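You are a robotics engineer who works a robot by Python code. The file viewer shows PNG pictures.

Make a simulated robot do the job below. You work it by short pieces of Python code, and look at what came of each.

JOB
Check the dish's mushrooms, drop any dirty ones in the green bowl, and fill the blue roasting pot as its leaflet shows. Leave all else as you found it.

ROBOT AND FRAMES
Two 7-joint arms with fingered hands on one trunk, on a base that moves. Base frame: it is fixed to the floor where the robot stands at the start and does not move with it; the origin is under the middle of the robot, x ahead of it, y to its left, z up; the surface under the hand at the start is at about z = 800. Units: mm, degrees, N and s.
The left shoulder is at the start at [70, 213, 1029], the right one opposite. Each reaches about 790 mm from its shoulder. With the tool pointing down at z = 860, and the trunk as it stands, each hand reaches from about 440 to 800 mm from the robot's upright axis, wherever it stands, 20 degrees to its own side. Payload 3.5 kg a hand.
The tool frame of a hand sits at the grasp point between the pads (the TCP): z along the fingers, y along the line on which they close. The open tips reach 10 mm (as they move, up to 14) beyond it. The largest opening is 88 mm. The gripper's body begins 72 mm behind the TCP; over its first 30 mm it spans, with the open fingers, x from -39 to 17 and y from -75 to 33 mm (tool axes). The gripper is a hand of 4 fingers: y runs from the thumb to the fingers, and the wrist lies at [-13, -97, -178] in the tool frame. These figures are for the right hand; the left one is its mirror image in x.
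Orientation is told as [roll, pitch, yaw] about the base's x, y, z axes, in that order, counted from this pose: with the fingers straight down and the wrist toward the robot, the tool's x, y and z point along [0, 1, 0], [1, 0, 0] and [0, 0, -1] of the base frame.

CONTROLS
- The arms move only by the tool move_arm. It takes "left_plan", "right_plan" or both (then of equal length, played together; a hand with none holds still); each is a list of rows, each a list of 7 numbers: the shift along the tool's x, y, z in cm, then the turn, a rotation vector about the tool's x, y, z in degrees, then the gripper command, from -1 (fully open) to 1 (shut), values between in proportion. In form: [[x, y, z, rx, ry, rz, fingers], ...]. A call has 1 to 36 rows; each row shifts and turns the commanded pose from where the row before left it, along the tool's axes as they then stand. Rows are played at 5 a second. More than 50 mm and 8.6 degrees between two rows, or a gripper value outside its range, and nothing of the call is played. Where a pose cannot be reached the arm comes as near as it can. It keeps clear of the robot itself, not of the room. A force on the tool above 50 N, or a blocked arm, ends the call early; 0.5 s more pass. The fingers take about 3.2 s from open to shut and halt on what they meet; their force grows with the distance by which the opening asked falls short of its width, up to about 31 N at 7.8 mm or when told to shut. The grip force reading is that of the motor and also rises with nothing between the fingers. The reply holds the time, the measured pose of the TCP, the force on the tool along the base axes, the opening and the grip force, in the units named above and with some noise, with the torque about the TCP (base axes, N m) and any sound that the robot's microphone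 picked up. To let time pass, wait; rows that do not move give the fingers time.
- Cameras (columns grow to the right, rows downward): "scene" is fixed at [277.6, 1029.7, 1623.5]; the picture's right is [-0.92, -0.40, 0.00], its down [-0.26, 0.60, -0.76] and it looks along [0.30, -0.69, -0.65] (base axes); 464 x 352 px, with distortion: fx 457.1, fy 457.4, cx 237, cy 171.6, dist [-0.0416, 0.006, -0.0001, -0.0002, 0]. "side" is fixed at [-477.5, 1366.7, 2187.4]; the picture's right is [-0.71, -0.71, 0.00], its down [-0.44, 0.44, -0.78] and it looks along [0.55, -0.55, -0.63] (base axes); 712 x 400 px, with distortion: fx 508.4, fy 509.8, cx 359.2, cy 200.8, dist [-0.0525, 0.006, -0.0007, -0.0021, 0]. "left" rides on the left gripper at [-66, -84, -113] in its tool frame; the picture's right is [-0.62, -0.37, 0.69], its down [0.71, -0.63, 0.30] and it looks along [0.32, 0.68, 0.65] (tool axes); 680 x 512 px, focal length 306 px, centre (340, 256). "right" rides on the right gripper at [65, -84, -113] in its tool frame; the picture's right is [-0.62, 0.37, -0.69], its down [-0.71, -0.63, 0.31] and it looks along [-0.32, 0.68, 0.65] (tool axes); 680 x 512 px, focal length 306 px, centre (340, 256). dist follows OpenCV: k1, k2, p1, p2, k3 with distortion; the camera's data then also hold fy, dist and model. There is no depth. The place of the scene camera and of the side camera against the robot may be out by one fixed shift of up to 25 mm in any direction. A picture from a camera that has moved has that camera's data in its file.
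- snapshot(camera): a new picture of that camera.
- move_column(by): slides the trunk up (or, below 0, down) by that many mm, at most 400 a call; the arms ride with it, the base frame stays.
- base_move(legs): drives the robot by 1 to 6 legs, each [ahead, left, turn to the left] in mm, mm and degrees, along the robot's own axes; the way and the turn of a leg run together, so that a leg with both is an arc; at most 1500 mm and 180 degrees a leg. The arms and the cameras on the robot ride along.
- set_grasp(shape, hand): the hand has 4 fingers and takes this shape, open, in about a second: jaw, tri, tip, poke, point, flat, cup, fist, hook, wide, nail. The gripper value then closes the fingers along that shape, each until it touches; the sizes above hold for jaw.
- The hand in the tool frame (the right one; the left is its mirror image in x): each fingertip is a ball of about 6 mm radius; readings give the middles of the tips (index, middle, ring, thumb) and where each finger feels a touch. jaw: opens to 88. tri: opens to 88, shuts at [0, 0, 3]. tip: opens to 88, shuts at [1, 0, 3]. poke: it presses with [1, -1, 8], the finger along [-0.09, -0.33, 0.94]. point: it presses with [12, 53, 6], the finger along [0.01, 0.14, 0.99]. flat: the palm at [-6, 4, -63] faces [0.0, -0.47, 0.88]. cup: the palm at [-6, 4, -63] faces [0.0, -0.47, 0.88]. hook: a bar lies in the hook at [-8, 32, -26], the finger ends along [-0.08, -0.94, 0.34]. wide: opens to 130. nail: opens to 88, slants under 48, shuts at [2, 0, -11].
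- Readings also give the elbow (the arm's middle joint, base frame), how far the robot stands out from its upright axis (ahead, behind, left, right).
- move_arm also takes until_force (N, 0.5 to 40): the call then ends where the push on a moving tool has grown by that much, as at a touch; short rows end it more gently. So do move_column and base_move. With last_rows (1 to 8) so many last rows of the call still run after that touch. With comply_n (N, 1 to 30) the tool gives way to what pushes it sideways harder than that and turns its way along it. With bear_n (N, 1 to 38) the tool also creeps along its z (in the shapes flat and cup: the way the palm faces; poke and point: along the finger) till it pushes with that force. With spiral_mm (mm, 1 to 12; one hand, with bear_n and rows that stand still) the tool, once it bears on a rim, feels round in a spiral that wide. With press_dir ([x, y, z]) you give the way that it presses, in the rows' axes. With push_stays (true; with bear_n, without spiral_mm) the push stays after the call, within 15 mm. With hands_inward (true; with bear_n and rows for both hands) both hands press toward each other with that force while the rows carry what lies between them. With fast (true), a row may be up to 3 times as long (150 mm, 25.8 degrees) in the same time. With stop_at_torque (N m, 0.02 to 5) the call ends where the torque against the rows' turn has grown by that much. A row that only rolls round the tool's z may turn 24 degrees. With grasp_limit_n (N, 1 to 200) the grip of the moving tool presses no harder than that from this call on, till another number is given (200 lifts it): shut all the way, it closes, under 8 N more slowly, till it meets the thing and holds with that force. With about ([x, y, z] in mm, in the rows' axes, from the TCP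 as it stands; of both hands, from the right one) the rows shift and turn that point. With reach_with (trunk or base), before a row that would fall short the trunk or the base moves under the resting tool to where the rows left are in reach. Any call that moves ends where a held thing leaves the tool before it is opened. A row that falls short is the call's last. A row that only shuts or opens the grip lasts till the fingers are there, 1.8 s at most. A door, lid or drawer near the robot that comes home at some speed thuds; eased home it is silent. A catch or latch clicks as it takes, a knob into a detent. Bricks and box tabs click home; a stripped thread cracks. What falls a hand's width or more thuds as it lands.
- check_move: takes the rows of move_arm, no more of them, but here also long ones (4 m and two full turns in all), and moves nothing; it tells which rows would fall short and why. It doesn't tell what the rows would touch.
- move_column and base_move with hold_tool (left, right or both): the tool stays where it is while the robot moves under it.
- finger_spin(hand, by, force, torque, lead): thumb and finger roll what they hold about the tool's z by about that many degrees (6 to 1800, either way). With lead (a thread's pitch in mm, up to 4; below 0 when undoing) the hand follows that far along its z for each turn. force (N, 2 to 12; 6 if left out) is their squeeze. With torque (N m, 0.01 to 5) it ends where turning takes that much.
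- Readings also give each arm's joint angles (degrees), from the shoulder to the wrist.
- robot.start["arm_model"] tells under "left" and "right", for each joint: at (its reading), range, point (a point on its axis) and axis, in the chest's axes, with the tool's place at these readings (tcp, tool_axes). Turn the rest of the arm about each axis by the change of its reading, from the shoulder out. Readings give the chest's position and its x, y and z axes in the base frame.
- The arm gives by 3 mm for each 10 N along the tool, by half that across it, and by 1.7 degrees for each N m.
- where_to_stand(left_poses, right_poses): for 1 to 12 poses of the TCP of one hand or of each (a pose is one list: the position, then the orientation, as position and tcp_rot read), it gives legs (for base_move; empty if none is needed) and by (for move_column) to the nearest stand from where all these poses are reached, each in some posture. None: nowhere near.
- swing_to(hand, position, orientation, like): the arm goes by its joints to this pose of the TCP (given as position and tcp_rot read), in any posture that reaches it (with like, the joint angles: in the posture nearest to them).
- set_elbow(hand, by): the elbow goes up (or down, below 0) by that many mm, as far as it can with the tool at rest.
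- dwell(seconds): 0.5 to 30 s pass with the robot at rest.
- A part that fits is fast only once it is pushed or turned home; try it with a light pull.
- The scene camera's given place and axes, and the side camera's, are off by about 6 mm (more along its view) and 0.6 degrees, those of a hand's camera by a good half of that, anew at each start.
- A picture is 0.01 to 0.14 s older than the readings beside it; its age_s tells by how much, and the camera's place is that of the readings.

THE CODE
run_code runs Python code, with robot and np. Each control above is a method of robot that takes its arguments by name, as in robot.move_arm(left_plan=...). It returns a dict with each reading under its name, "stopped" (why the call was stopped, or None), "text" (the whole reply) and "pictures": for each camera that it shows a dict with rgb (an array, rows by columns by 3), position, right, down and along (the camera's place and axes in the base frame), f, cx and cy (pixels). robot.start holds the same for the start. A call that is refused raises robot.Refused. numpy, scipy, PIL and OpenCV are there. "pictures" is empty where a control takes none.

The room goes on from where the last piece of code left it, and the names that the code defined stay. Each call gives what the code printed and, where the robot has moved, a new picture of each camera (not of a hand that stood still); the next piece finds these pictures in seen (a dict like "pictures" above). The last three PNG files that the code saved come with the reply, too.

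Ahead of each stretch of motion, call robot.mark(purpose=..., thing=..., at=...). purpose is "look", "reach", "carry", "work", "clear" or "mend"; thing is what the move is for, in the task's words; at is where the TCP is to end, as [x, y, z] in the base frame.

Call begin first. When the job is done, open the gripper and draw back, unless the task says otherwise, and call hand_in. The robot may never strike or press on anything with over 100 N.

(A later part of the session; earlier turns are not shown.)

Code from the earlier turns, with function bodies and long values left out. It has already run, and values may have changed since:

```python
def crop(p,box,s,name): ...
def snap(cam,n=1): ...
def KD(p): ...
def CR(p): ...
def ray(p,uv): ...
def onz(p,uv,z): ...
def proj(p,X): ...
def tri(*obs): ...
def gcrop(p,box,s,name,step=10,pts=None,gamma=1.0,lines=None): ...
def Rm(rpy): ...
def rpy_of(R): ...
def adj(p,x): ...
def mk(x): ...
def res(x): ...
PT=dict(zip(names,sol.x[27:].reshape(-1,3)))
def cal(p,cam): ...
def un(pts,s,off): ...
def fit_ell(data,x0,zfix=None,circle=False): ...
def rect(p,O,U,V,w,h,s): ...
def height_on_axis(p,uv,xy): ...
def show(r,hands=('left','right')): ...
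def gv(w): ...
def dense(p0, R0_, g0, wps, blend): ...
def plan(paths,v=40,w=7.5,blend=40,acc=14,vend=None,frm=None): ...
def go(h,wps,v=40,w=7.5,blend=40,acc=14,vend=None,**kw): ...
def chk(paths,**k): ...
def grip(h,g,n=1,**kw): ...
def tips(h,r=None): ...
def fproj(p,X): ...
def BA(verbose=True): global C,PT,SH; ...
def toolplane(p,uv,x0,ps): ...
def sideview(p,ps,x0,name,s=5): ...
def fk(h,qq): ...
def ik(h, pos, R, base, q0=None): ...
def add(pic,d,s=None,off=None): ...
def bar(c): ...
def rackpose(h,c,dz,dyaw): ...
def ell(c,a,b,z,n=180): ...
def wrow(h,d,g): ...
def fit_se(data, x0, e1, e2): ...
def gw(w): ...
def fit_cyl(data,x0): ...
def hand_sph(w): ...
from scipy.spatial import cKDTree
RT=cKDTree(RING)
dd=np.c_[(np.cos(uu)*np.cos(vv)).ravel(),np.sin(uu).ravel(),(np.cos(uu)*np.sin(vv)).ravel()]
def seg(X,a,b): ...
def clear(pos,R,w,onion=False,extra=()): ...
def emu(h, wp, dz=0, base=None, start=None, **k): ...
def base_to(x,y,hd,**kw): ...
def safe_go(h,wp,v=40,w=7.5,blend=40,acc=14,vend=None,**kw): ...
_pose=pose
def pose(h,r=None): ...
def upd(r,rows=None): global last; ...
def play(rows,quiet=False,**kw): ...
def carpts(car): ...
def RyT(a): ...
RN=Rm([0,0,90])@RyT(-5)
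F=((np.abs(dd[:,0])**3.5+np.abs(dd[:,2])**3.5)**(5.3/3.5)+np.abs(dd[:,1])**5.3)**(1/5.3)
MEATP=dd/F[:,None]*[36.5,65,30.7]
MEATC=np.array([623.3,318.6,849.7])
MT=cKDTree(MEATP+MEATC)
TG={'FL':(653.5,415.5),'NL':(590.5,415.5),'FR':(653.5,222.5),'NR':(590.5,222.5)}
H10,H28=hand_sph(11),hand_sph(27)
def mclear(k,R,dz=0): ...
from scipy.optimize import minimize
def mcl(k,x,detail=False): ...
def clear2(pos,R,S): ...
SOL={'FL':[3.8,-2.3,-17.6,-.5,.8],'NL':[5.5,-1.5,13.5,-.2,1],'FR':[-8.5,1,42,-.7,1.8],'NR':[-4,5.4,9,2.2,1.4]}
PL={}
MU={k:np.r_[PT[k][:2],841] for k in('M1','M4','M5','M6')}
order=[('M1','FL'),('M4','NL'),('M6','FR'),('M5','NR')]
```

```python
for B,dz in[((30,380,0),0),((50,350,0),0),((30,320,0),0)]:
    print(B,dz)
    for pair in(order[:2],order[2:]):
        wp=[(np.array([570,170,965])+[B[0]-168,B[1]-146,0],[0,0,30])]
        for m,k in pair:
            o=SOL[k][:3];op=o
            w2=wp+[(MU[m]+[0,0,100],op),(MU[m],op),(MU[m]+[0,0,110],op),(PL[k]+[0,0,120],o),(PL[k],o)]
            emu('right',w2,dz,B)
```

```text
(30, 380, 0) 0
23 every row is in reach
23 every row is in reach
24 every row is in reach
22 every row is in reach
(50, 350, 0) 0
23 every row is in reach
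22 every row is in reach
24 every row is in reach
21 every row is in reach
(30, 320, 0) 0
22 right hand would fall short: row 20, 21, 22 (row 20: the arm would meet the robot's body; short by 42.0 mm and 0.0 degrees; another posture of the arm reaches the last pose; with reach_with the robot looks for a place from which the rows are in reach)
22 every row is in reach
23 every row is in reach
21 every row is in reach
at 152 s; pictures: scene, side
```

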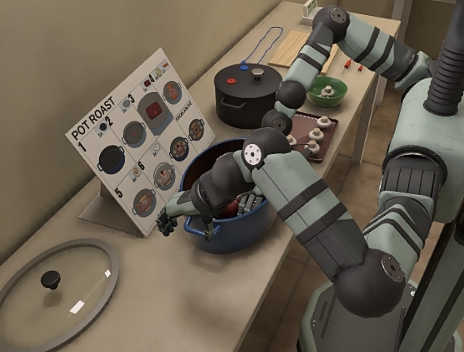

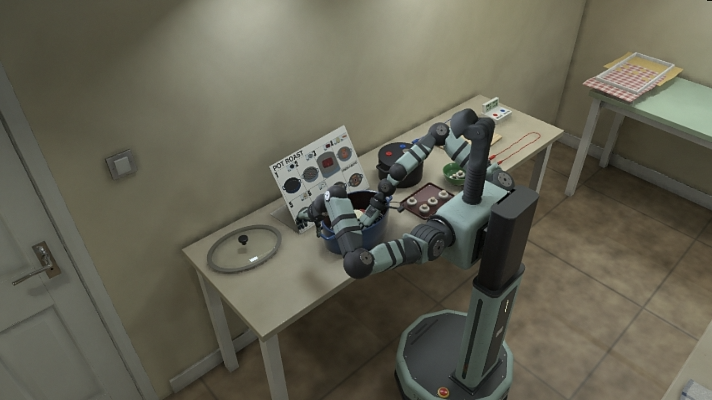

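```python
GC=np.array([-2.5,-1,0])
def pickpose(m,k): return np.r_[MU[m][:2],835.5]-Rm(SOL[k][:3])@[-2.5,-1,3]
m,k=order[0];o=SOL[k][:3];tp=pickpose(m,k);print(tp)
p,_=pose('right')
robot.mark(purpose='reach',thing='clean mushroom',at=[float(x) for x in tp])
r=safe_go('right',[(p+[0,0,125],RN,gw(111)),([575,150,958],[0,0,40],gw(75)),(tp+[0,0,95],[2,-1,5],gw(45))],blend=[25,60],acc=7,vend=12)
S31=snap('scene',6)
r=base_to(40,392,0,hold_tool='right')
R31=snap('right',3);S32=snap('scene',10)
gcrop(S32,(170,125,290,240),8,'a.png',gamma=.7)
```

```text
[573.5  34.5 838.7]
rows 19
t 156.5 stopped: None base [168.5, 146.3, 0.4] chest [172.5, 151.2, 1029.6]
right position=[572.5, 32.3, 933.2] tcp_rot=[2.1, -0.8, 4.7] ft_force=[-0.4, 0.1, 0.4] torque=[0.0, 0.0, 0.02] width=44.8 grasp_force=0.0 q [148.3, 34.2, 63.0, 140.0, 63.2, 1.1, 9.4]
   right joints allow a turn about the tool's z of [130.0, -200.0]
t 162.7 stopped: None base [40.3, 396.0, 0.4] chest [45.8, 398.0, 1029.2]
left position=[467.9, 811.4, 984.9] tcp_rot=[0.3, 0.3, 0.3] ft_force=[0.2, 0.2, -0.3] torque=[-0.02, -0.02, 0.02] width=59.8 grasp_force=0.1 q [170.9, 76.6, 43.0, 109.7, 83.4, -7.2, -60.6]
right position=[575.8, 39.6, 932.7] tcp_rot=[2.1, -0.6, 5.4] ft_force=[0.3, 0.4, 0.3] torque=[0.03, -0.03, 0.01] width=45.3 grasp_force=0.0 q [144.9, 62.8, 45.0, 99.1, 57.0, -7.2, -58.4]
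at 163 s; pictures: scene, right, left, side, a.png
```

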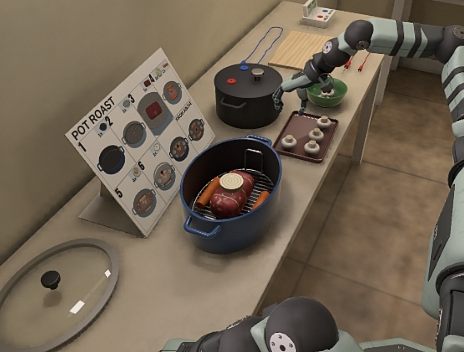

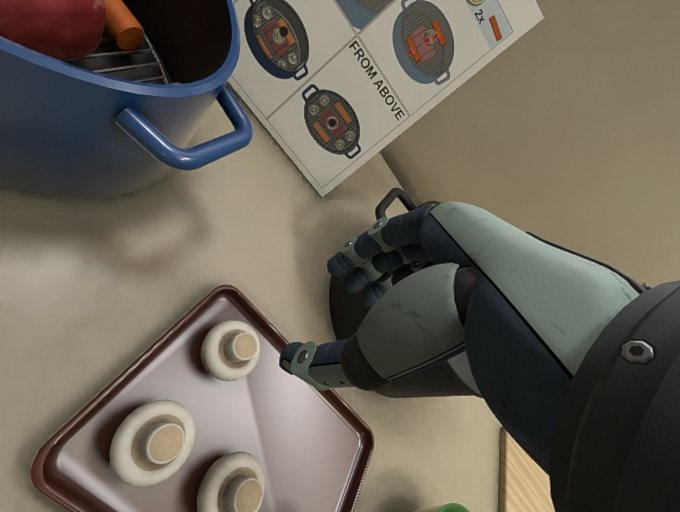

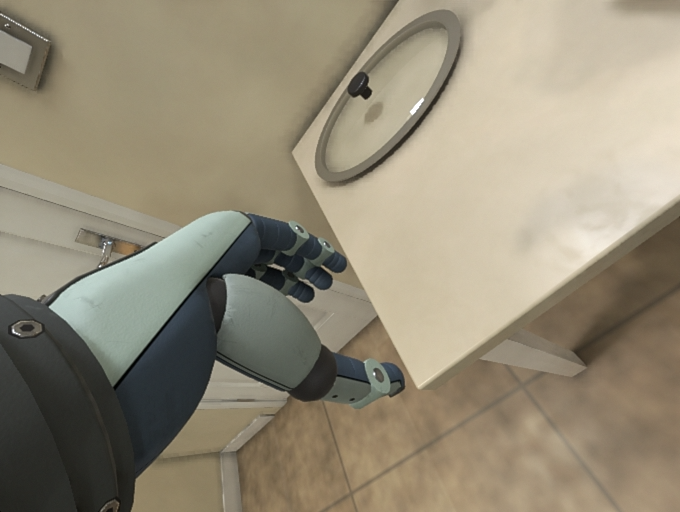

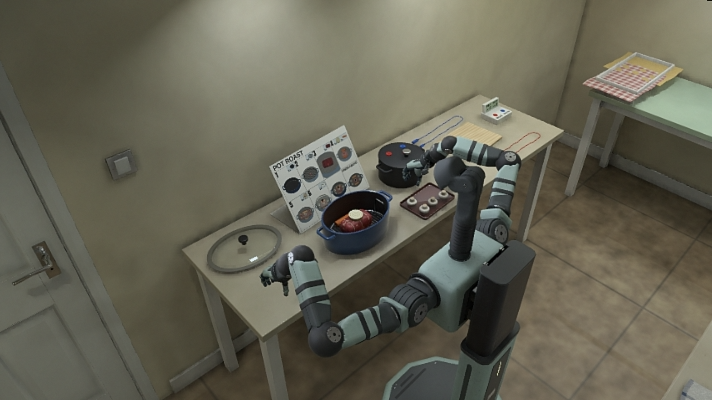

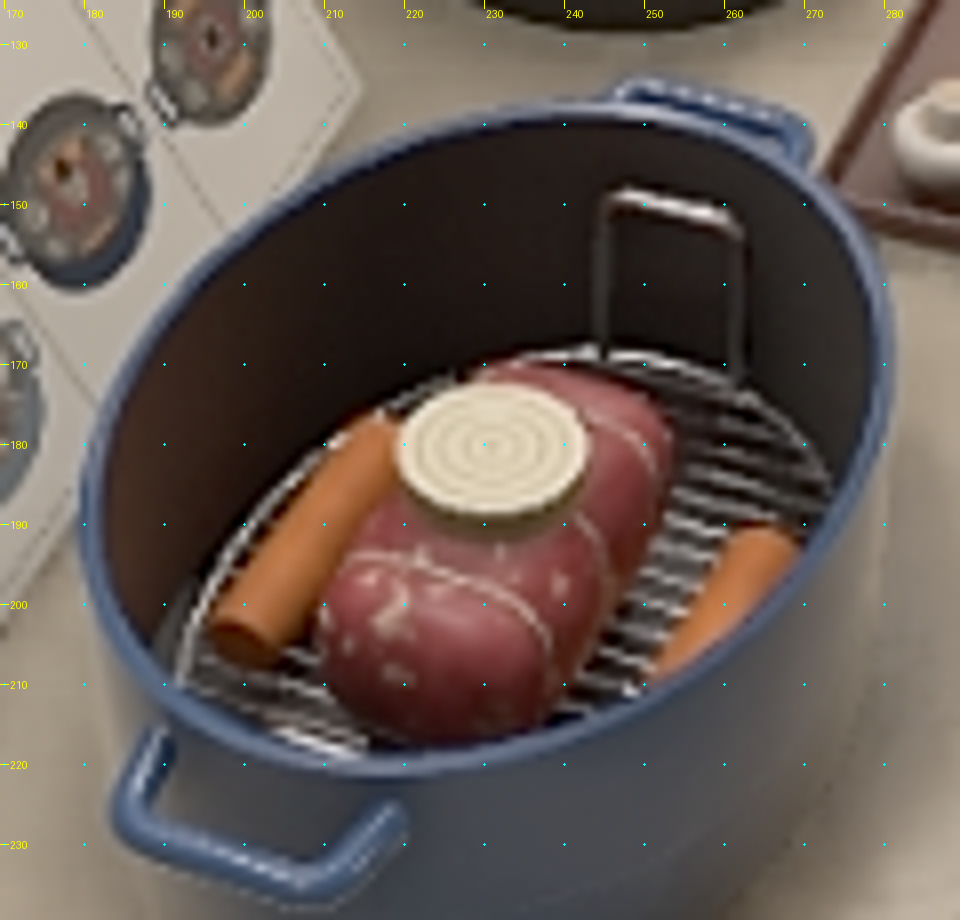

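```python
cS=cal(S32,'scene')
for uv in[(768,550),(245,645),(385,445)]: print('carrot',onz(cS,un([uv],8,(170,125))[0],831.5))
for uv in[(603,355),(740,380)]: print('handle',onz(cS,un([uv],8,(170,125))[0],817))
c31=cal(R31,'right');print(onz(c31,(244,346),841),onz(c31,(166,443),841),MU)
r=safe_go('right',[(tp+[0,0,45],o,gw(36)),(tp,o,gw(34))],v=25,blend=30,acc=10,vend=4)
R33=snap('right',3)
gcrop(R33,(240,230,400,390),5,'a.png',step=20,pts=proj(cal(R33,'right'),list(ell(MU[m],9.5,9.5,841,20))+[MU[m]]))
```

```text
carrot [553.6 267.1 831.5]
carrot [684.  368.  831.5]
carrot [683.5 270.2 831.5]
handle [642.7 186.7 817. ]
handle [595.9 180.4 817. ]
[573.2  33.2 841. ] [506.1  31.6 841. ] {'M1': array([572. ,  32.6, 841. ]), 'M4': array([504.1,  31.4, 841. ]), 'M5': array([509.8, -29.8, 841. ]), 'M6': array([ 507. , -101.2,  841. ])}
rows 9
t 165.4 stopped: None base [40.3, 395.9, 0.4] chest [45.9, 397.9, 1029.3]
right position=[574.3, 33.1, 839.3] tcp_rot=[3.7, -2.4, -17.7] ft_force=[0.2, 0.6, -0.1] torque=[0.04, -0.01, -0.03] width=35.2 grasp_force=0.0 q [134.8, 62.7, 40.4, 108.8, 52.3, 16.8, -31.7]
   right joints allow a turn about the tool's z of [110.0, -240.0]
at 165 s; pictures: scene, right, side, a.png
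```

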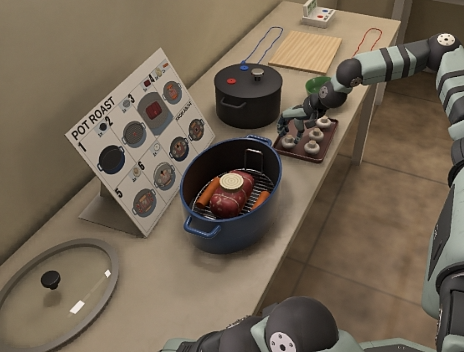

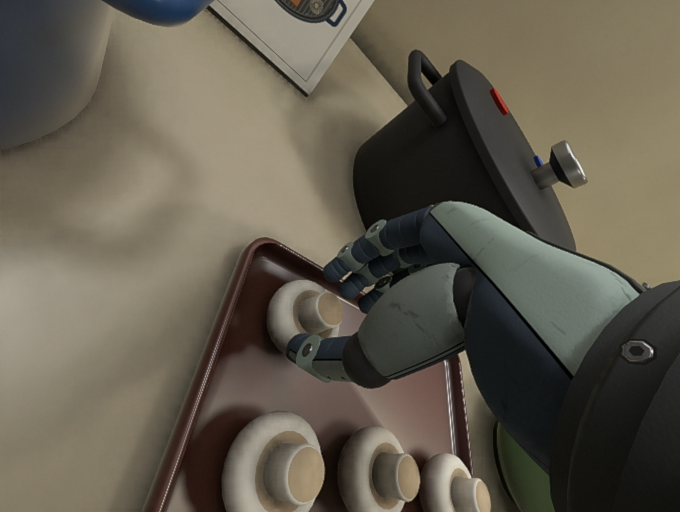

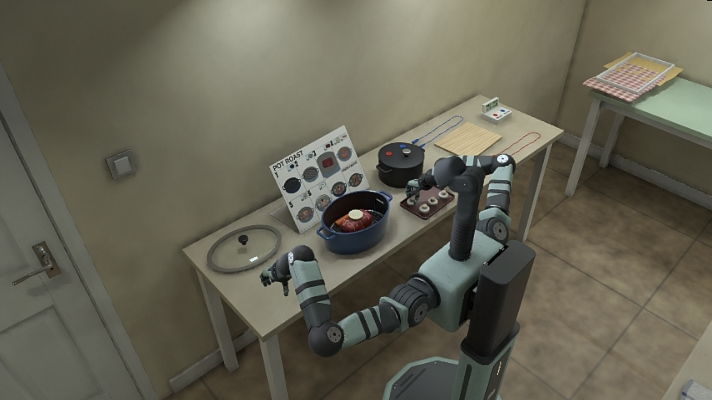

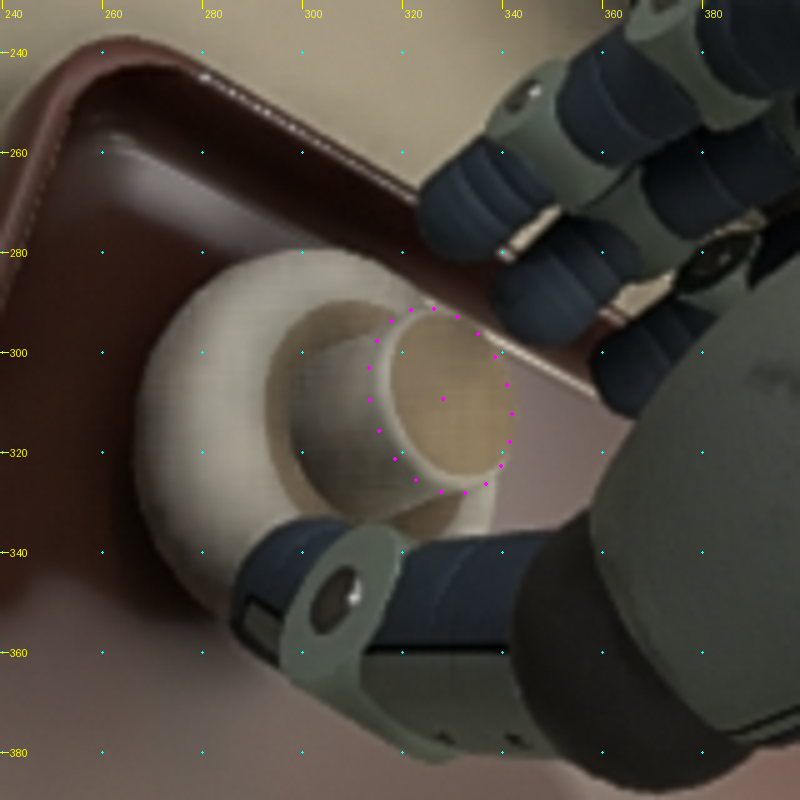

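```python
def pinch():
    r=grip('right',1,2,grasp_limit_n=8);t=r.get('right_touch') or [None]*4
    return r['right_width']>5 and t[3] is not None and t[0] is not None and t[1] is not None
def carry(k):
    o=SOL[k][:3];p,_=pose('right')
    robot.mark(purpose='carry',thing='clean mushroom',at=[float(x) for x in PL[k]])
    return safe_go('right',[([p[0],p[1],972],o),(np.r_[PL[k][:2],972],o),(PL[k]+[0,0,65],o)],blend=[45,35],acc=9,vend=6)
def view(k,name='a.png'):
    p=snap('right',3);gcrop(p,(60,40,560,512),2.5,name,step=20,gamma=.6,pts=proj(cal(p,'right'),np.vstack([ell((622,319),147.5,107.5,912.5),ell(TG[k],22,22,819,24),[[x,y,887] for x in np.linspace(595,642,8) for y in(190,445)]])));return p
if pinch():
    r=carry(k);R34=view(k)
```

```text
rows 2
t 167.3 stopped: None base [40.3, 395.9, 0.4] chest [45.9, 398.0, 1029.3]
right position=[574.2, 33.2, 839.4] tcp_rot=[3.7, -2.4, -17.7] ft_force=[0.7, -0.6, -0.1] torque=[-0.02, -0.03, -0.03] width=10.5 grasp_force=5.7 q [134.8, 62.7, 40.4, 108.8, 52.3, 16.8, -31.6]
   left_mean force [0.06, 0.19, 0.17]
   right_mean force [0.07, 0.01, 0.18]
   right_touch [[4.5, 5.7, 2.8], [-5.9, 7.3, 3.1], None, [-0.3, -10.2, 2.1]]
   right joints allow a turn about the tool's z of [110.0, -240.0]
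rows 20
t 171.7 stopped: None base [40.3, 395.9, 0.4] chest [44.5, 398.8, 1030.0]
right position=[653.6, 417.6, 918.4] tcp_rot=[3.5, -2.4, -17.6] ft_force=[-0.6, -0.3, -1.2] torque=[0.0, -0.01, 0.02] width=9.8 grasp_force=7.5 q [123.2, -9.5, 58.1, 64.3, 67.8, -5.8, 2.8]
   right_touch [[2.3, 6.0, 2.6], [-6.0, 7.5, 4.0], None, [0.3, -10.6, 2.8]]
   right joints allow a turn about the tool's z of [10.0, -120.0]
at 172 s; pictures: scene, right, side, a.png
```

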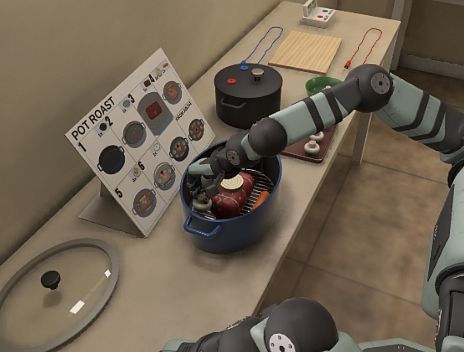

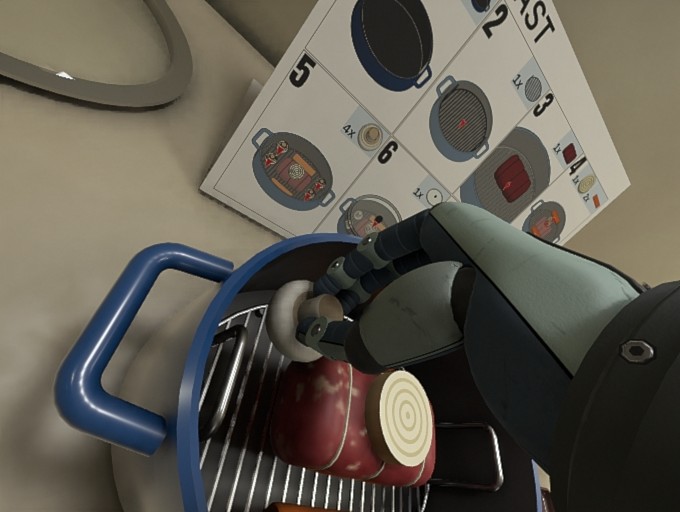

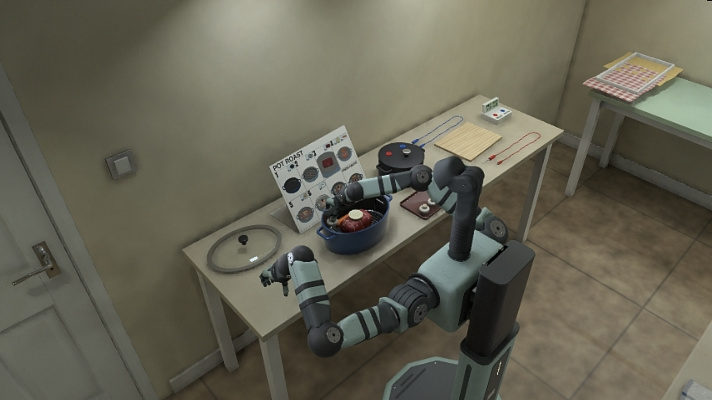

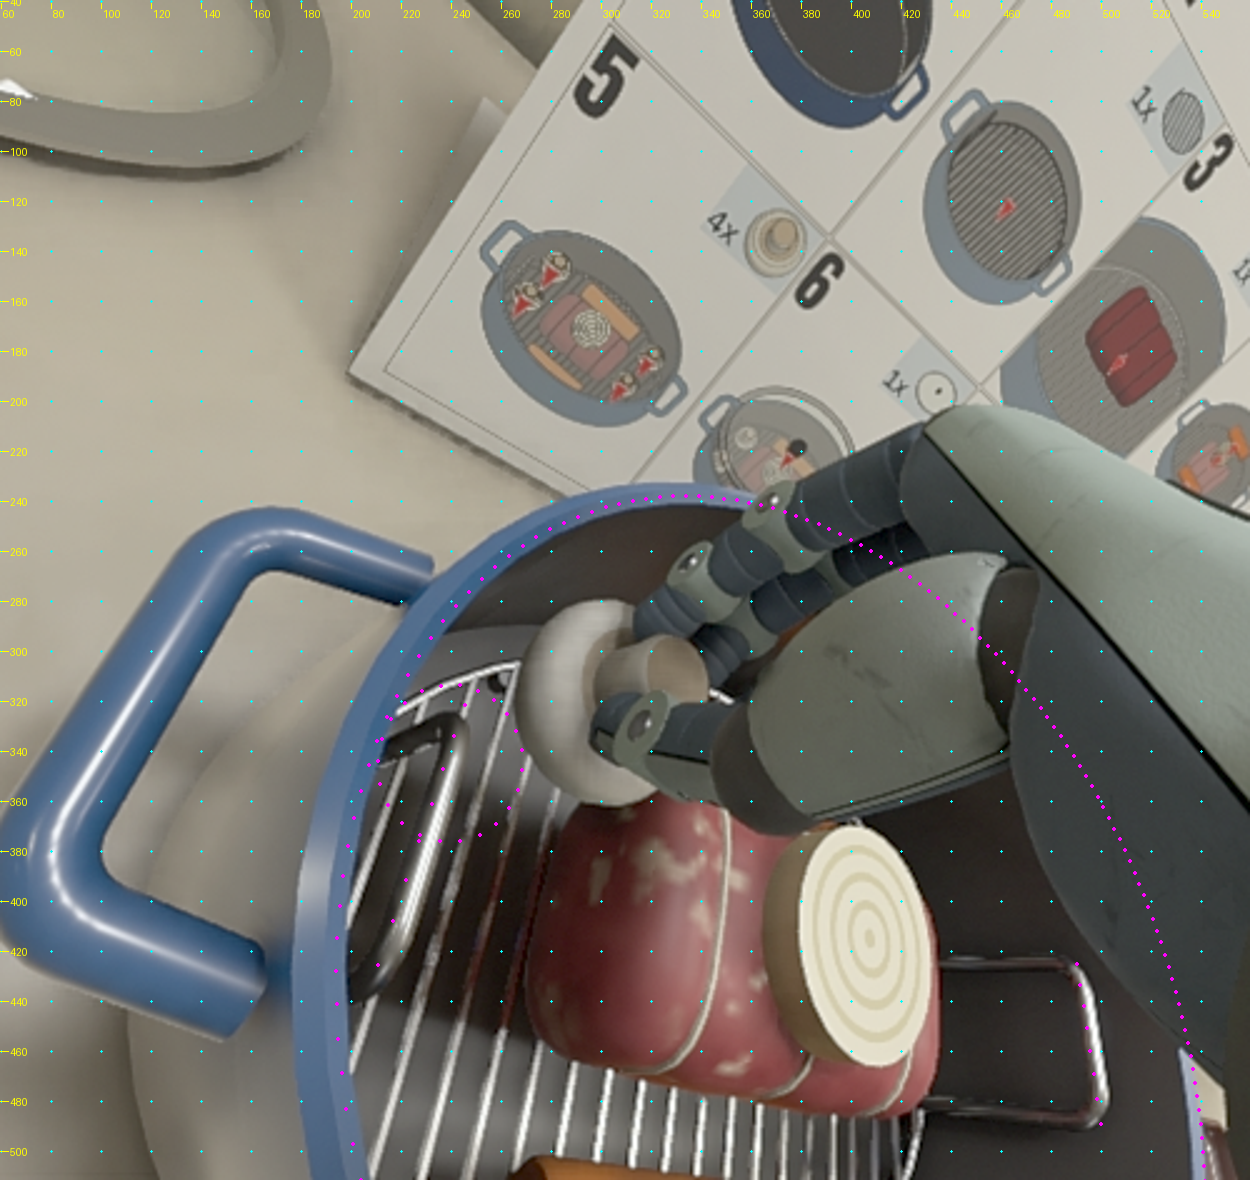

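```python
def lower(k,d=(0,0)):
    o=SOL[k][:3];t=PL[k]+[d[0],d[1],0]
    r=safe_go('right',[(t+[0,0,7],o)],v=14,acc=6,vend=4)
    if np.linalg.norm(r['right_ft_force'])<3: r=go('right',[(t+[0,0,-7],o)],v=2,until_force=1.5)
    return r
r=lower(k,(0,-1));R35=view(k)
```

```text
rows 8
t 173.5 stopped: None base [40.3, 395.9, 0.4] chest [44.6, 398.8, 1030.0]
right position=[652.8, 416.6, 860.7] tcp_rot=[3.5, -2.4, -17.6] ft_force=[0.4, 0.3, 0.4] torque=[-0.01, 0.03, 0.04] width=8.5 grasp_force=8.2 q [117.7, -9.3, 55.8, 68.0, 64.4, 0.3, 7.2]
   right_touch [[4.0, 6.6, 4.6], [-6.4, 6.9, 4.0], None, [0.7, -10.1, 3.2]]
   right joints allow a turn about the tool's z of [20.0, -120.0]
rows 8
t 175.3 stopped: stopped in row 6 (right hand): the force on the tool changed by as much as was asked; the commanded pose now lies on the row's line, as far along as the tool got base [40.3, 395.9, 0.4] chest [44.4, 398.9, 1030.0]
right position=[654.6, 419.9, 853.7] tcp_rot=[3.9, -1.9, -17.8] ft_force=[-0.6, 0.1, 0.2] torque=[0.0, -0.02, 0.01] width=9.4 grasp_force=7.9 q [116.7, -9.6, 55.4, 67.0, 63.6, 0.3, 7.0]
   right_touch [[4.3, 6.5, 2.6], [-6.7, 7.8, 3.4], None, [-0.1, -9.9, 1.9]]
   right joints allow a turn about the tool's z of [20.0, -120.0]
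   stopped in row 6 (right hand) the force on the tool changed by as much as was asked; the commanded pose now lies on the row's line, as far along as the tool got
at 175 s; pictures: scene, right, side, a.png
```

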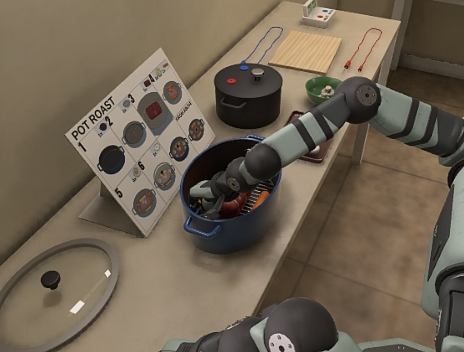

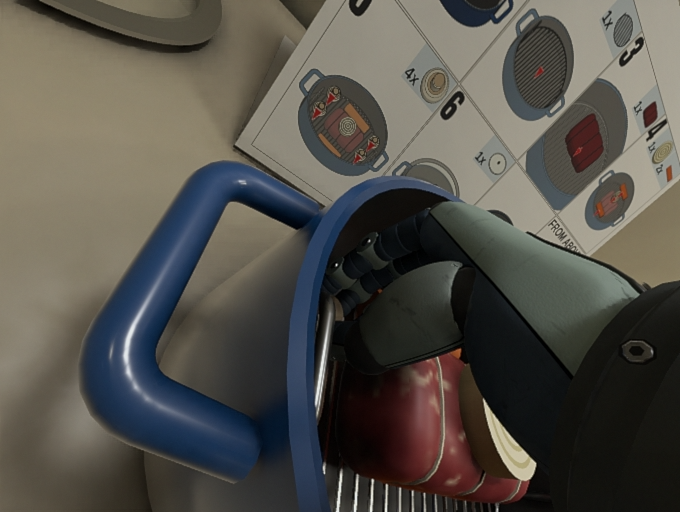

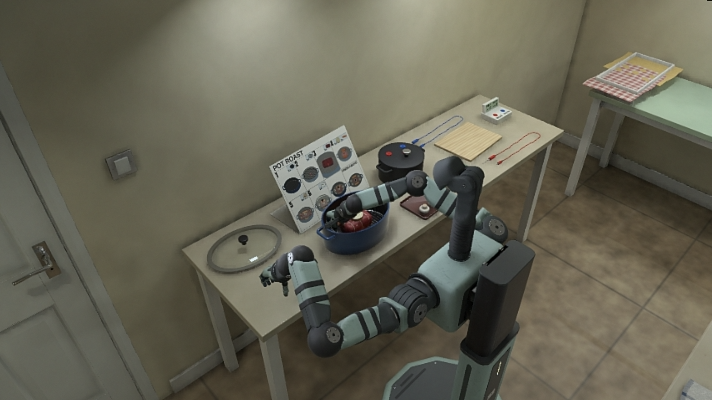

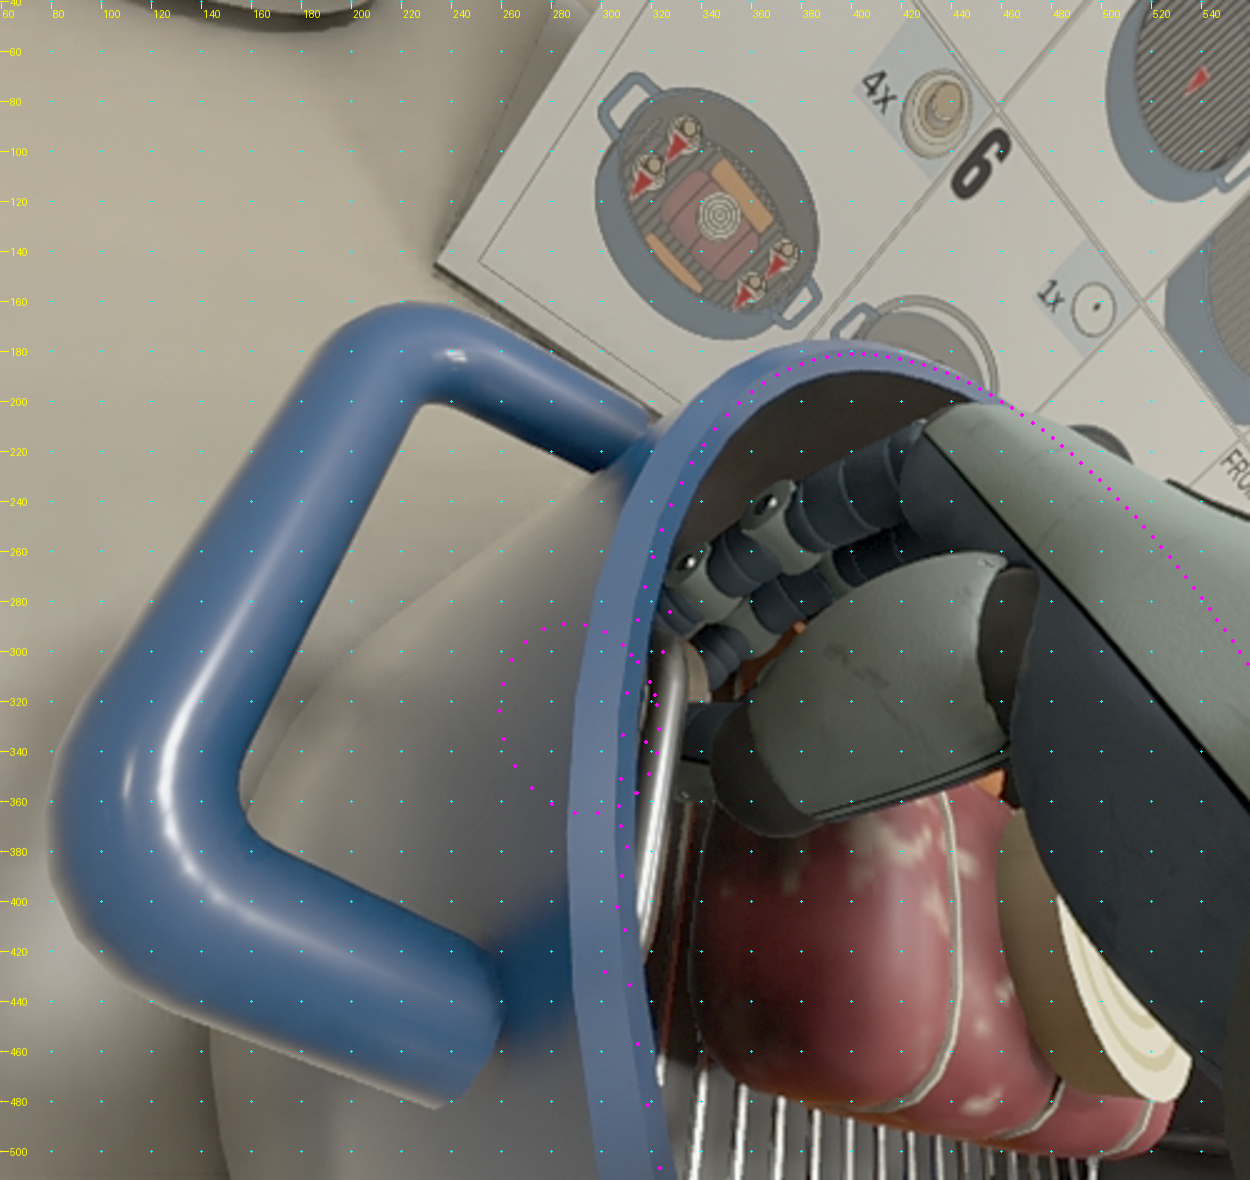

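```python
def release_and_reach(k0,m,k):
    robot.mark(purpose='clear',thing='clean mushroom',at=[float(PL[k0][0]),float(PL[k0][1]),945])
    r=grip('right',gw(26),1)
    o=SOL[k][:3];tp=pickpose(m,k);p,R=pose('right')
    robot.mark(purpose='reach',thing='next clean mushroom',at=[float(x) for x in tp])
    r=safe_go('right',[([p[0],p[1],950],R,gw(26)),([tp[0],tp[1],950],o,gw(35)),(tp,o,gw(35))],blend=[30,45],acc=7,vend=4)
    P_=snap('right',3);gcrop(P_,(240,230,400,390),5,'a.png',step=20,pts=proj(cal(P_,'right'),list(ell(MU[m],9.5,9.5,841,20))+[MU[m]]))
    S=snap('scene',8);gcrop(S,(170,125,290,240),8,'b.png',gamma=.7);return P_,S
MU['M4']=np.array([505,31.4,841])
m,k=order[1];R36,S36=release_and_reach('FL',m,k)
```

```text
rows 1
t 177.3 stopped: None base [40.3, 395.9, 0.4] chest [44.5, 399.0, 1030.0]
right position=[653.6, 417.5, 851.8] tcp_rot=[3.9, -1.9, -17.8] ft_force=[0.1, -0.5, -0.2] torque=[0.02, 0.02, 0.0] width=24.0 grasp_force=0.1 q [116.8, -9.3, 55.4, 67.7, 63.6, 0.5, 7.3]
   left_mean force [-0.23, -0.01, 0.02]
   right_mean force [0.18, -0.05, 0.06]
   right joints allow a turn about the tool's z of [20.0, -120.0]
rows 23
t 182.3 stopped: None base [40.3, 395.9, 0.4] chest [44.0, 396.4, 1029.7]
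right position=[505.0, 29.3, 836.0] tcp_rot=[5.4, -1.9, 13.5] ft_force=[-0.3, -0.5, 0.9] torque=[-0.01, 0.01, 0.0] width=33.5 grasp_force=0.1 q [146.9, 86.2, 38.4, 113.0, 54.4, -0.6, -74.4]
   right joints allow a turn about the tool's z of [260.0, -190.0]
at 182 s; pictures: scene, right, side, a.png, b.png
```

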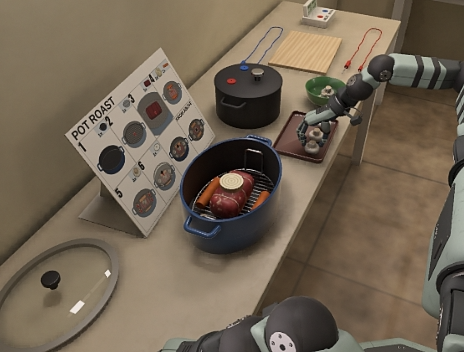

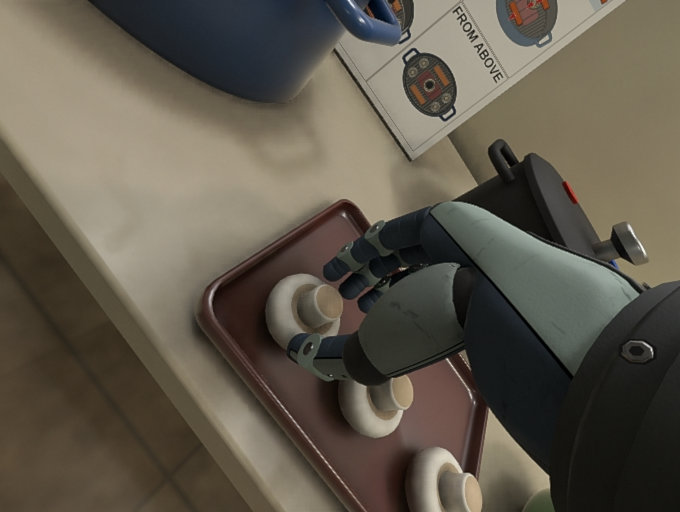

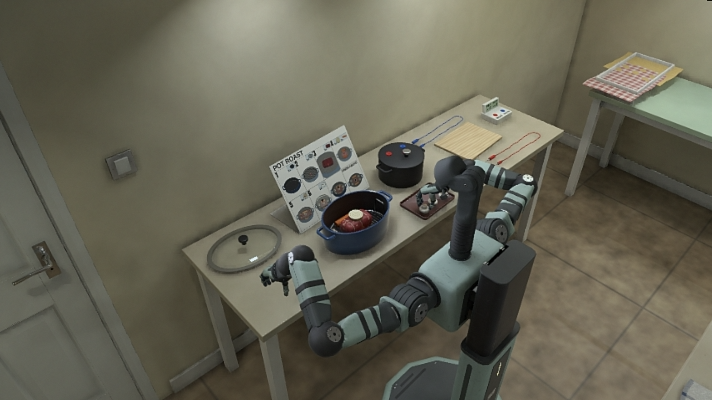

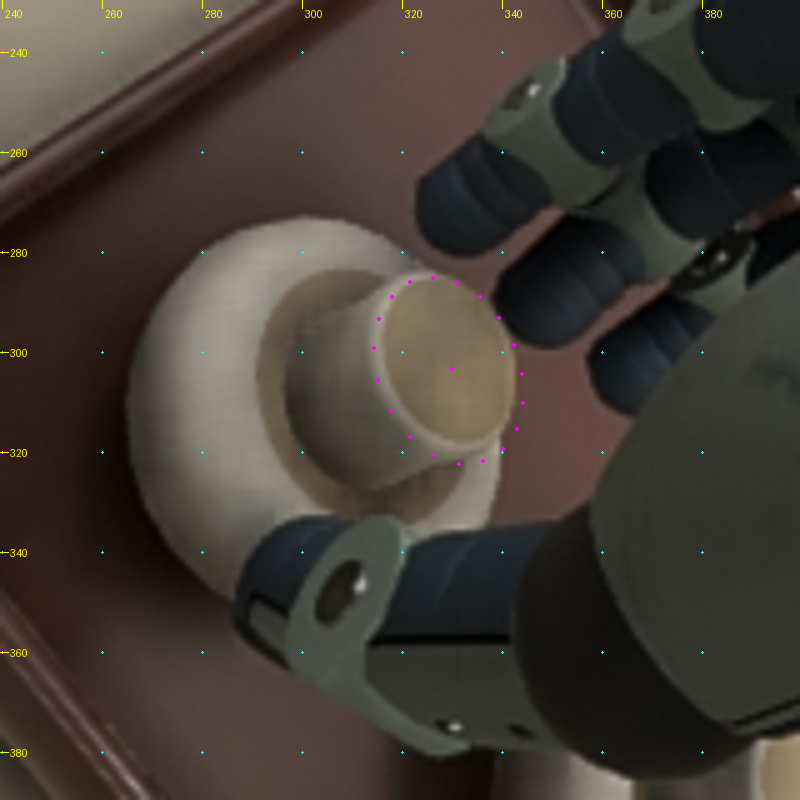

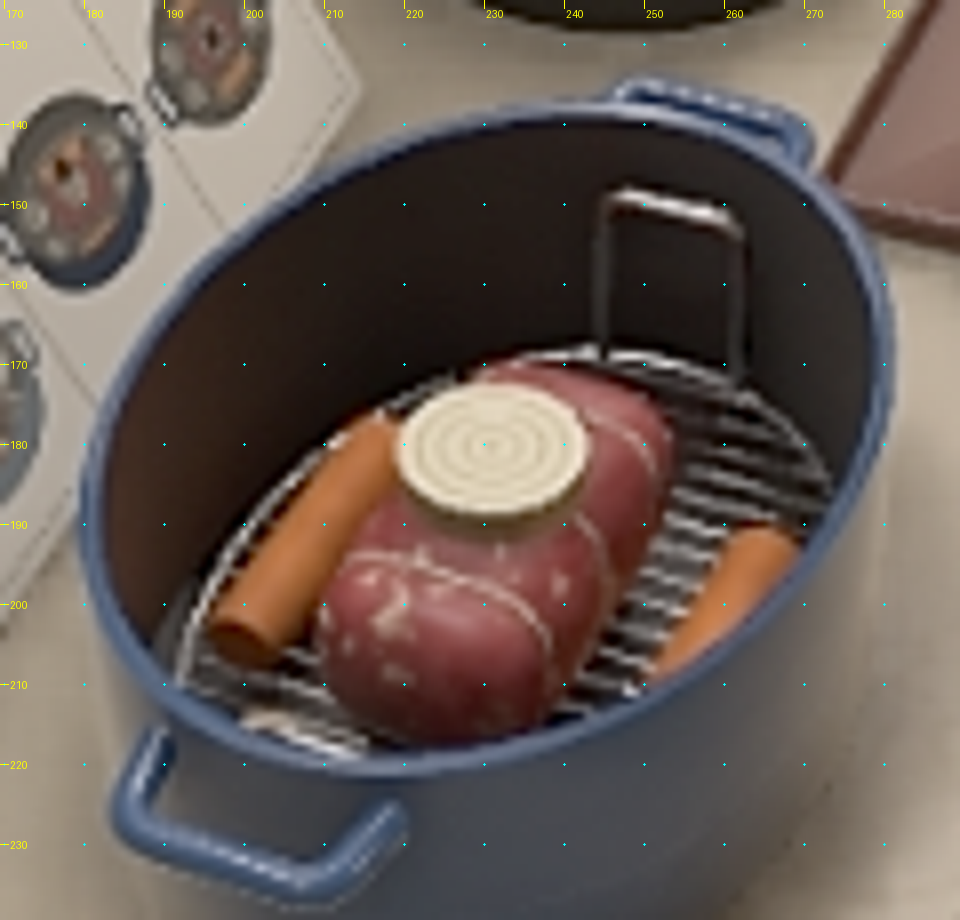

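```python
def centre_row(P_,uv):
    ps=_pose('right');s=onz(cal(P_,'right'),uv,841)-[0,0,5.5];d=ps[1].T@(s-ps[0])-[-2.5,-1,3];print('correction',d)
    return [*(float(x) for x in d/10),0,0,0,gw(28)]
def pinch(row=None):
    r=play({'right':([row] if row else [])+[[0,0,0,0,0,0,1]]*2},grasp_limit_n=8);t=r.get('right_touch') or [None]*4
    return r['right_width']>5 and t[3] is not None and t[0] is not None and t[1] is not None
PL['NL']=PL['NL']+[0,-2.5,0]
if pinch(centre_row(R36,(328.3,302.3))):
    r=carry(k);R37=view(k)
```

```text
correction [ 5.5  1.3 -2.2]
rows 3
t 185.2 stopped: None base [40.3, 395.9, 0.4] chest [44.1, 396.5, 1029.7]
right position=[506.3, 36.0, 840.0] tcp_rot=[5.4, -1.9, 13.5] ft_force=[-1.3, -1.2, 0.5] torque=[0.01, -0.03, -0.01] width=11.1 grasp_force=7.5 q [146.8, 85.0, 38.5, 114.0, 54.0, -0.2, -72.5]
   left_mean force [0.07, -0.08, 0.19]
   right_mean force [0.25, 0.24, 0.18]
   right_touch [[1.5, 5.6, 3.3], [-8.3, 9.9, 3.1], None, [-1.0, -7.3, 1.2]]
   right joints allow a turn about the tool's z of [250.0, -190.0]
rows 20
t 190.4 stopped: None base [40.3, 395.9, 0.4] chest [45.9, 398.0, 1028.8]
right position=[589.4, 417.8, 920.6] tcp_rot=[5.7, -1.4, 13.6] ft_force=[-0.1, 0.5, -0.1] torque=[0.0, -0.03, 0.02] width=9.7 grasp_force=7.9 q [128.4, 11.3, 62.6, 95.3, 50.2, -0.3, -13.7]
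   right_touch [[1.8, 4.8, 3.0], [-8.0, 8.9, 3.0], None, [-0.5, -6.9, 1.9]]
   right joints allow a turn about the tool's z of [60.0, -130.0]
at 190 s; pictures: scene, right, side, a.png
```

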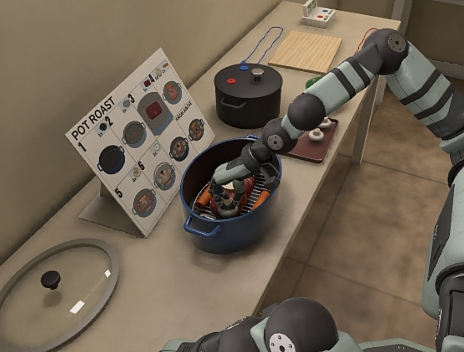

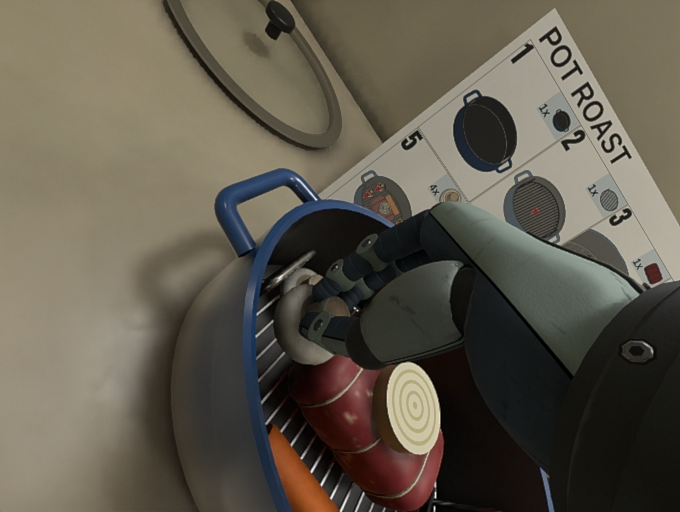

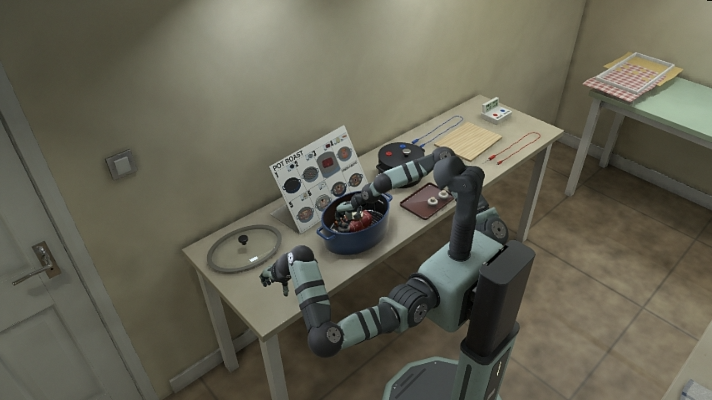

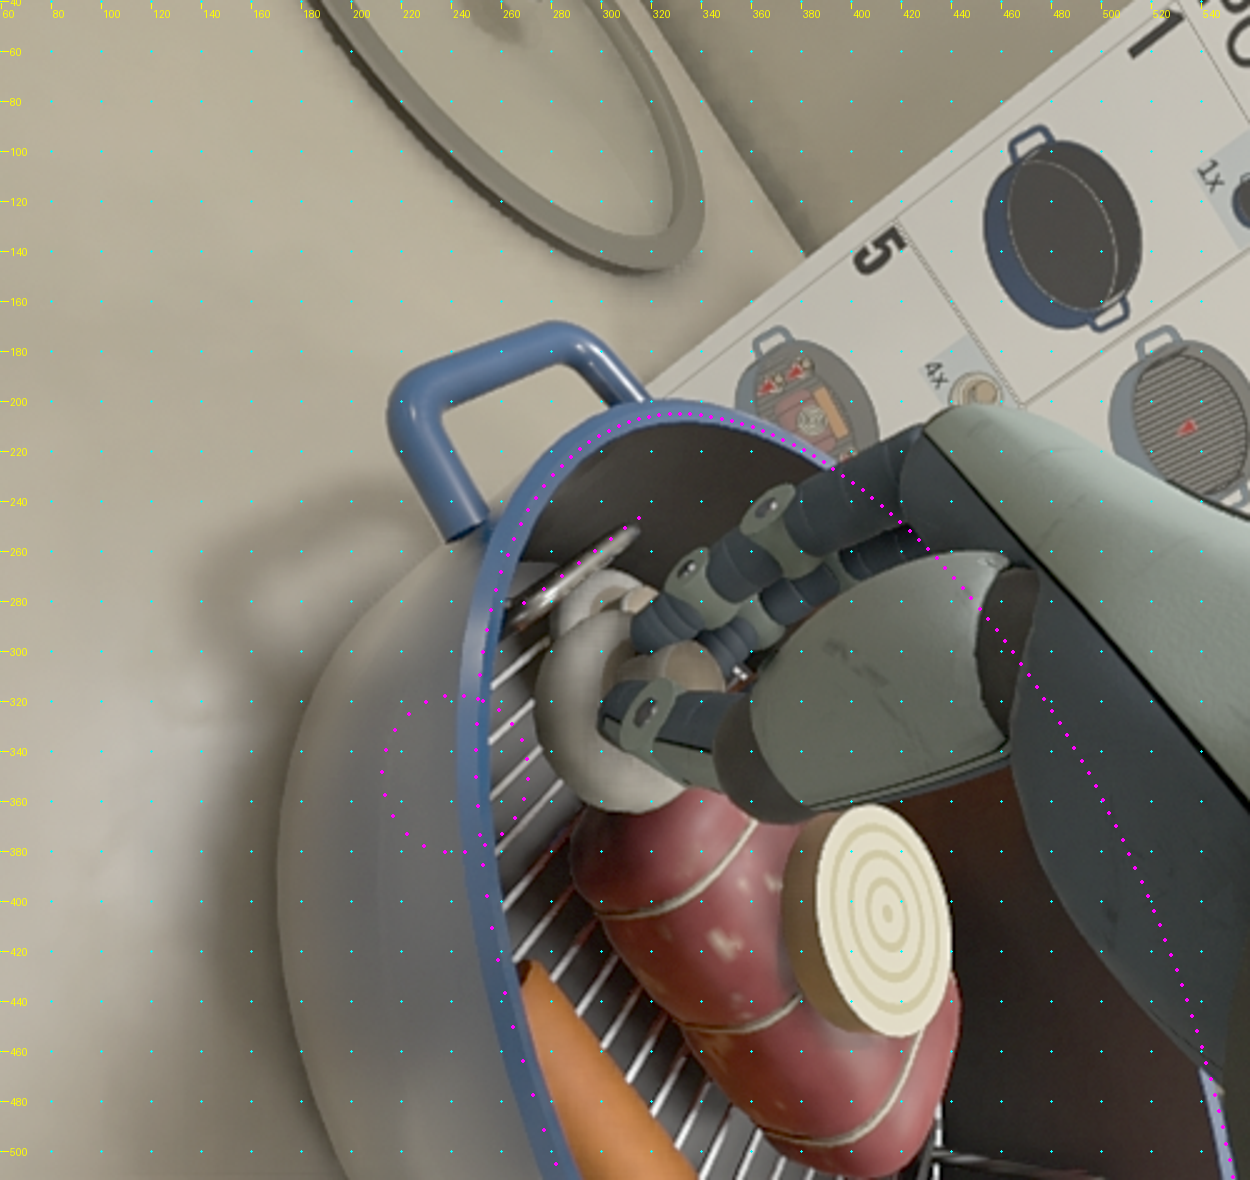

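```python
r=lower(k,(-1,2.5))
if r['stopped'] and abs(r['right_position'][2]-853.5)<4:
    m,k=order[2];R38,S38=release_and_reach('NL',m,k)
```

```text
rows 8
t 192.2 stopped: None base [40.3, 395.9, 0.4] chest [46.1, 398.0, 1028.8]
right position=[588.6, 419.0, 860.7] tcp_rot=[5.7, -1.4, 13.5] ft_force=[0.0, -0.5, -1.3] torque=[-0.02, -0.03, 0.0] width=9.7 grasp_force=8.0 q [122.4, 10.2, 59.0, 97.2, 46.1, 7.3, -12.8]
   right_touch [[0.6, 5.0, 2.9], [-7.2, 8.9, 2.8], None, [-2.3, -6.8, 1.3]]
   right joints allow a turn about the tool's z of [60.0, -130.0]
rows 8
t 194.0 stopped: stopped in row 6 (right hand): the force on the tool changed by as much as was asked; the commanded pose now lies on the row's line, as far along as the tool got base [40.3, 395.9, 0.4] chest [46.0, 398.0, 1028.8]
right position=[591.0, 419.6, 854.4] tcp_rot=[5.7, -1.3, 13.5] ft_force=[-0.4, 0.9, -0.7] torque=[0.03, -0.01, 0.0] width=10.2 grasp_force=7.9 q [121.6, 9.9, 58.4, 97.1, 45.5, 8.1, -12.8]
   right_touch [[0.9, 5.2, 2.9], [-7.9, 10.8, 3.8], None, [-2.3, -7.0, 2.3]]
   right joints allow a turn about the tool's z of [60.0, -130.0]
   stopped in row 6 (right hand) the force on the tool changed by as much as was asked; the commanded pose now lies on the row's line, as far along as the tool got
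rows 1
t 195.5 stopped: None base [40.3, 395.9, 0.4] chest [46.0, 398.0, 1028.8]
right position=[589.3, 419.7, 854.1] tcp_rot=[5.7, -1.4, 13.5] ft_force=[0.3, -0.3, 0.1] torque=[-0.02, 0.01, 0.03] width=26.0 grasp_force=0.0 q [121.7, 9.9, 58.5, 97.2, 45.5, 8.1, -12.7]
   left_mean force [-0.01, 0.13, -0.03]
   right_mean force [-0.22, 0.0, -0.04]
   right joints allow a turn about the tool's z of [60.0, -130.0]
rows 26
t 201.5 stopped: None base [40.3, 395.9, 0.4] chest [44.3, 395.9, 1029.9]
right position=[505.9, -98.4, 839.9] tcp_rot=[-8.9, 0.8, 42.2] ft_force=[0.3, 0.0, 1.3] torque=[0.02, 0.04, 0.01] width=34.1 grasp_force=0.0 q [151.8, 82.0, 30.1, 83.7, 58.3, -24.5, -127.6]
   right joints allow a turn about the tool's z of [310.0, -160.0]
at 202 s; pictures: scene, right, side, a.png, b.png
```

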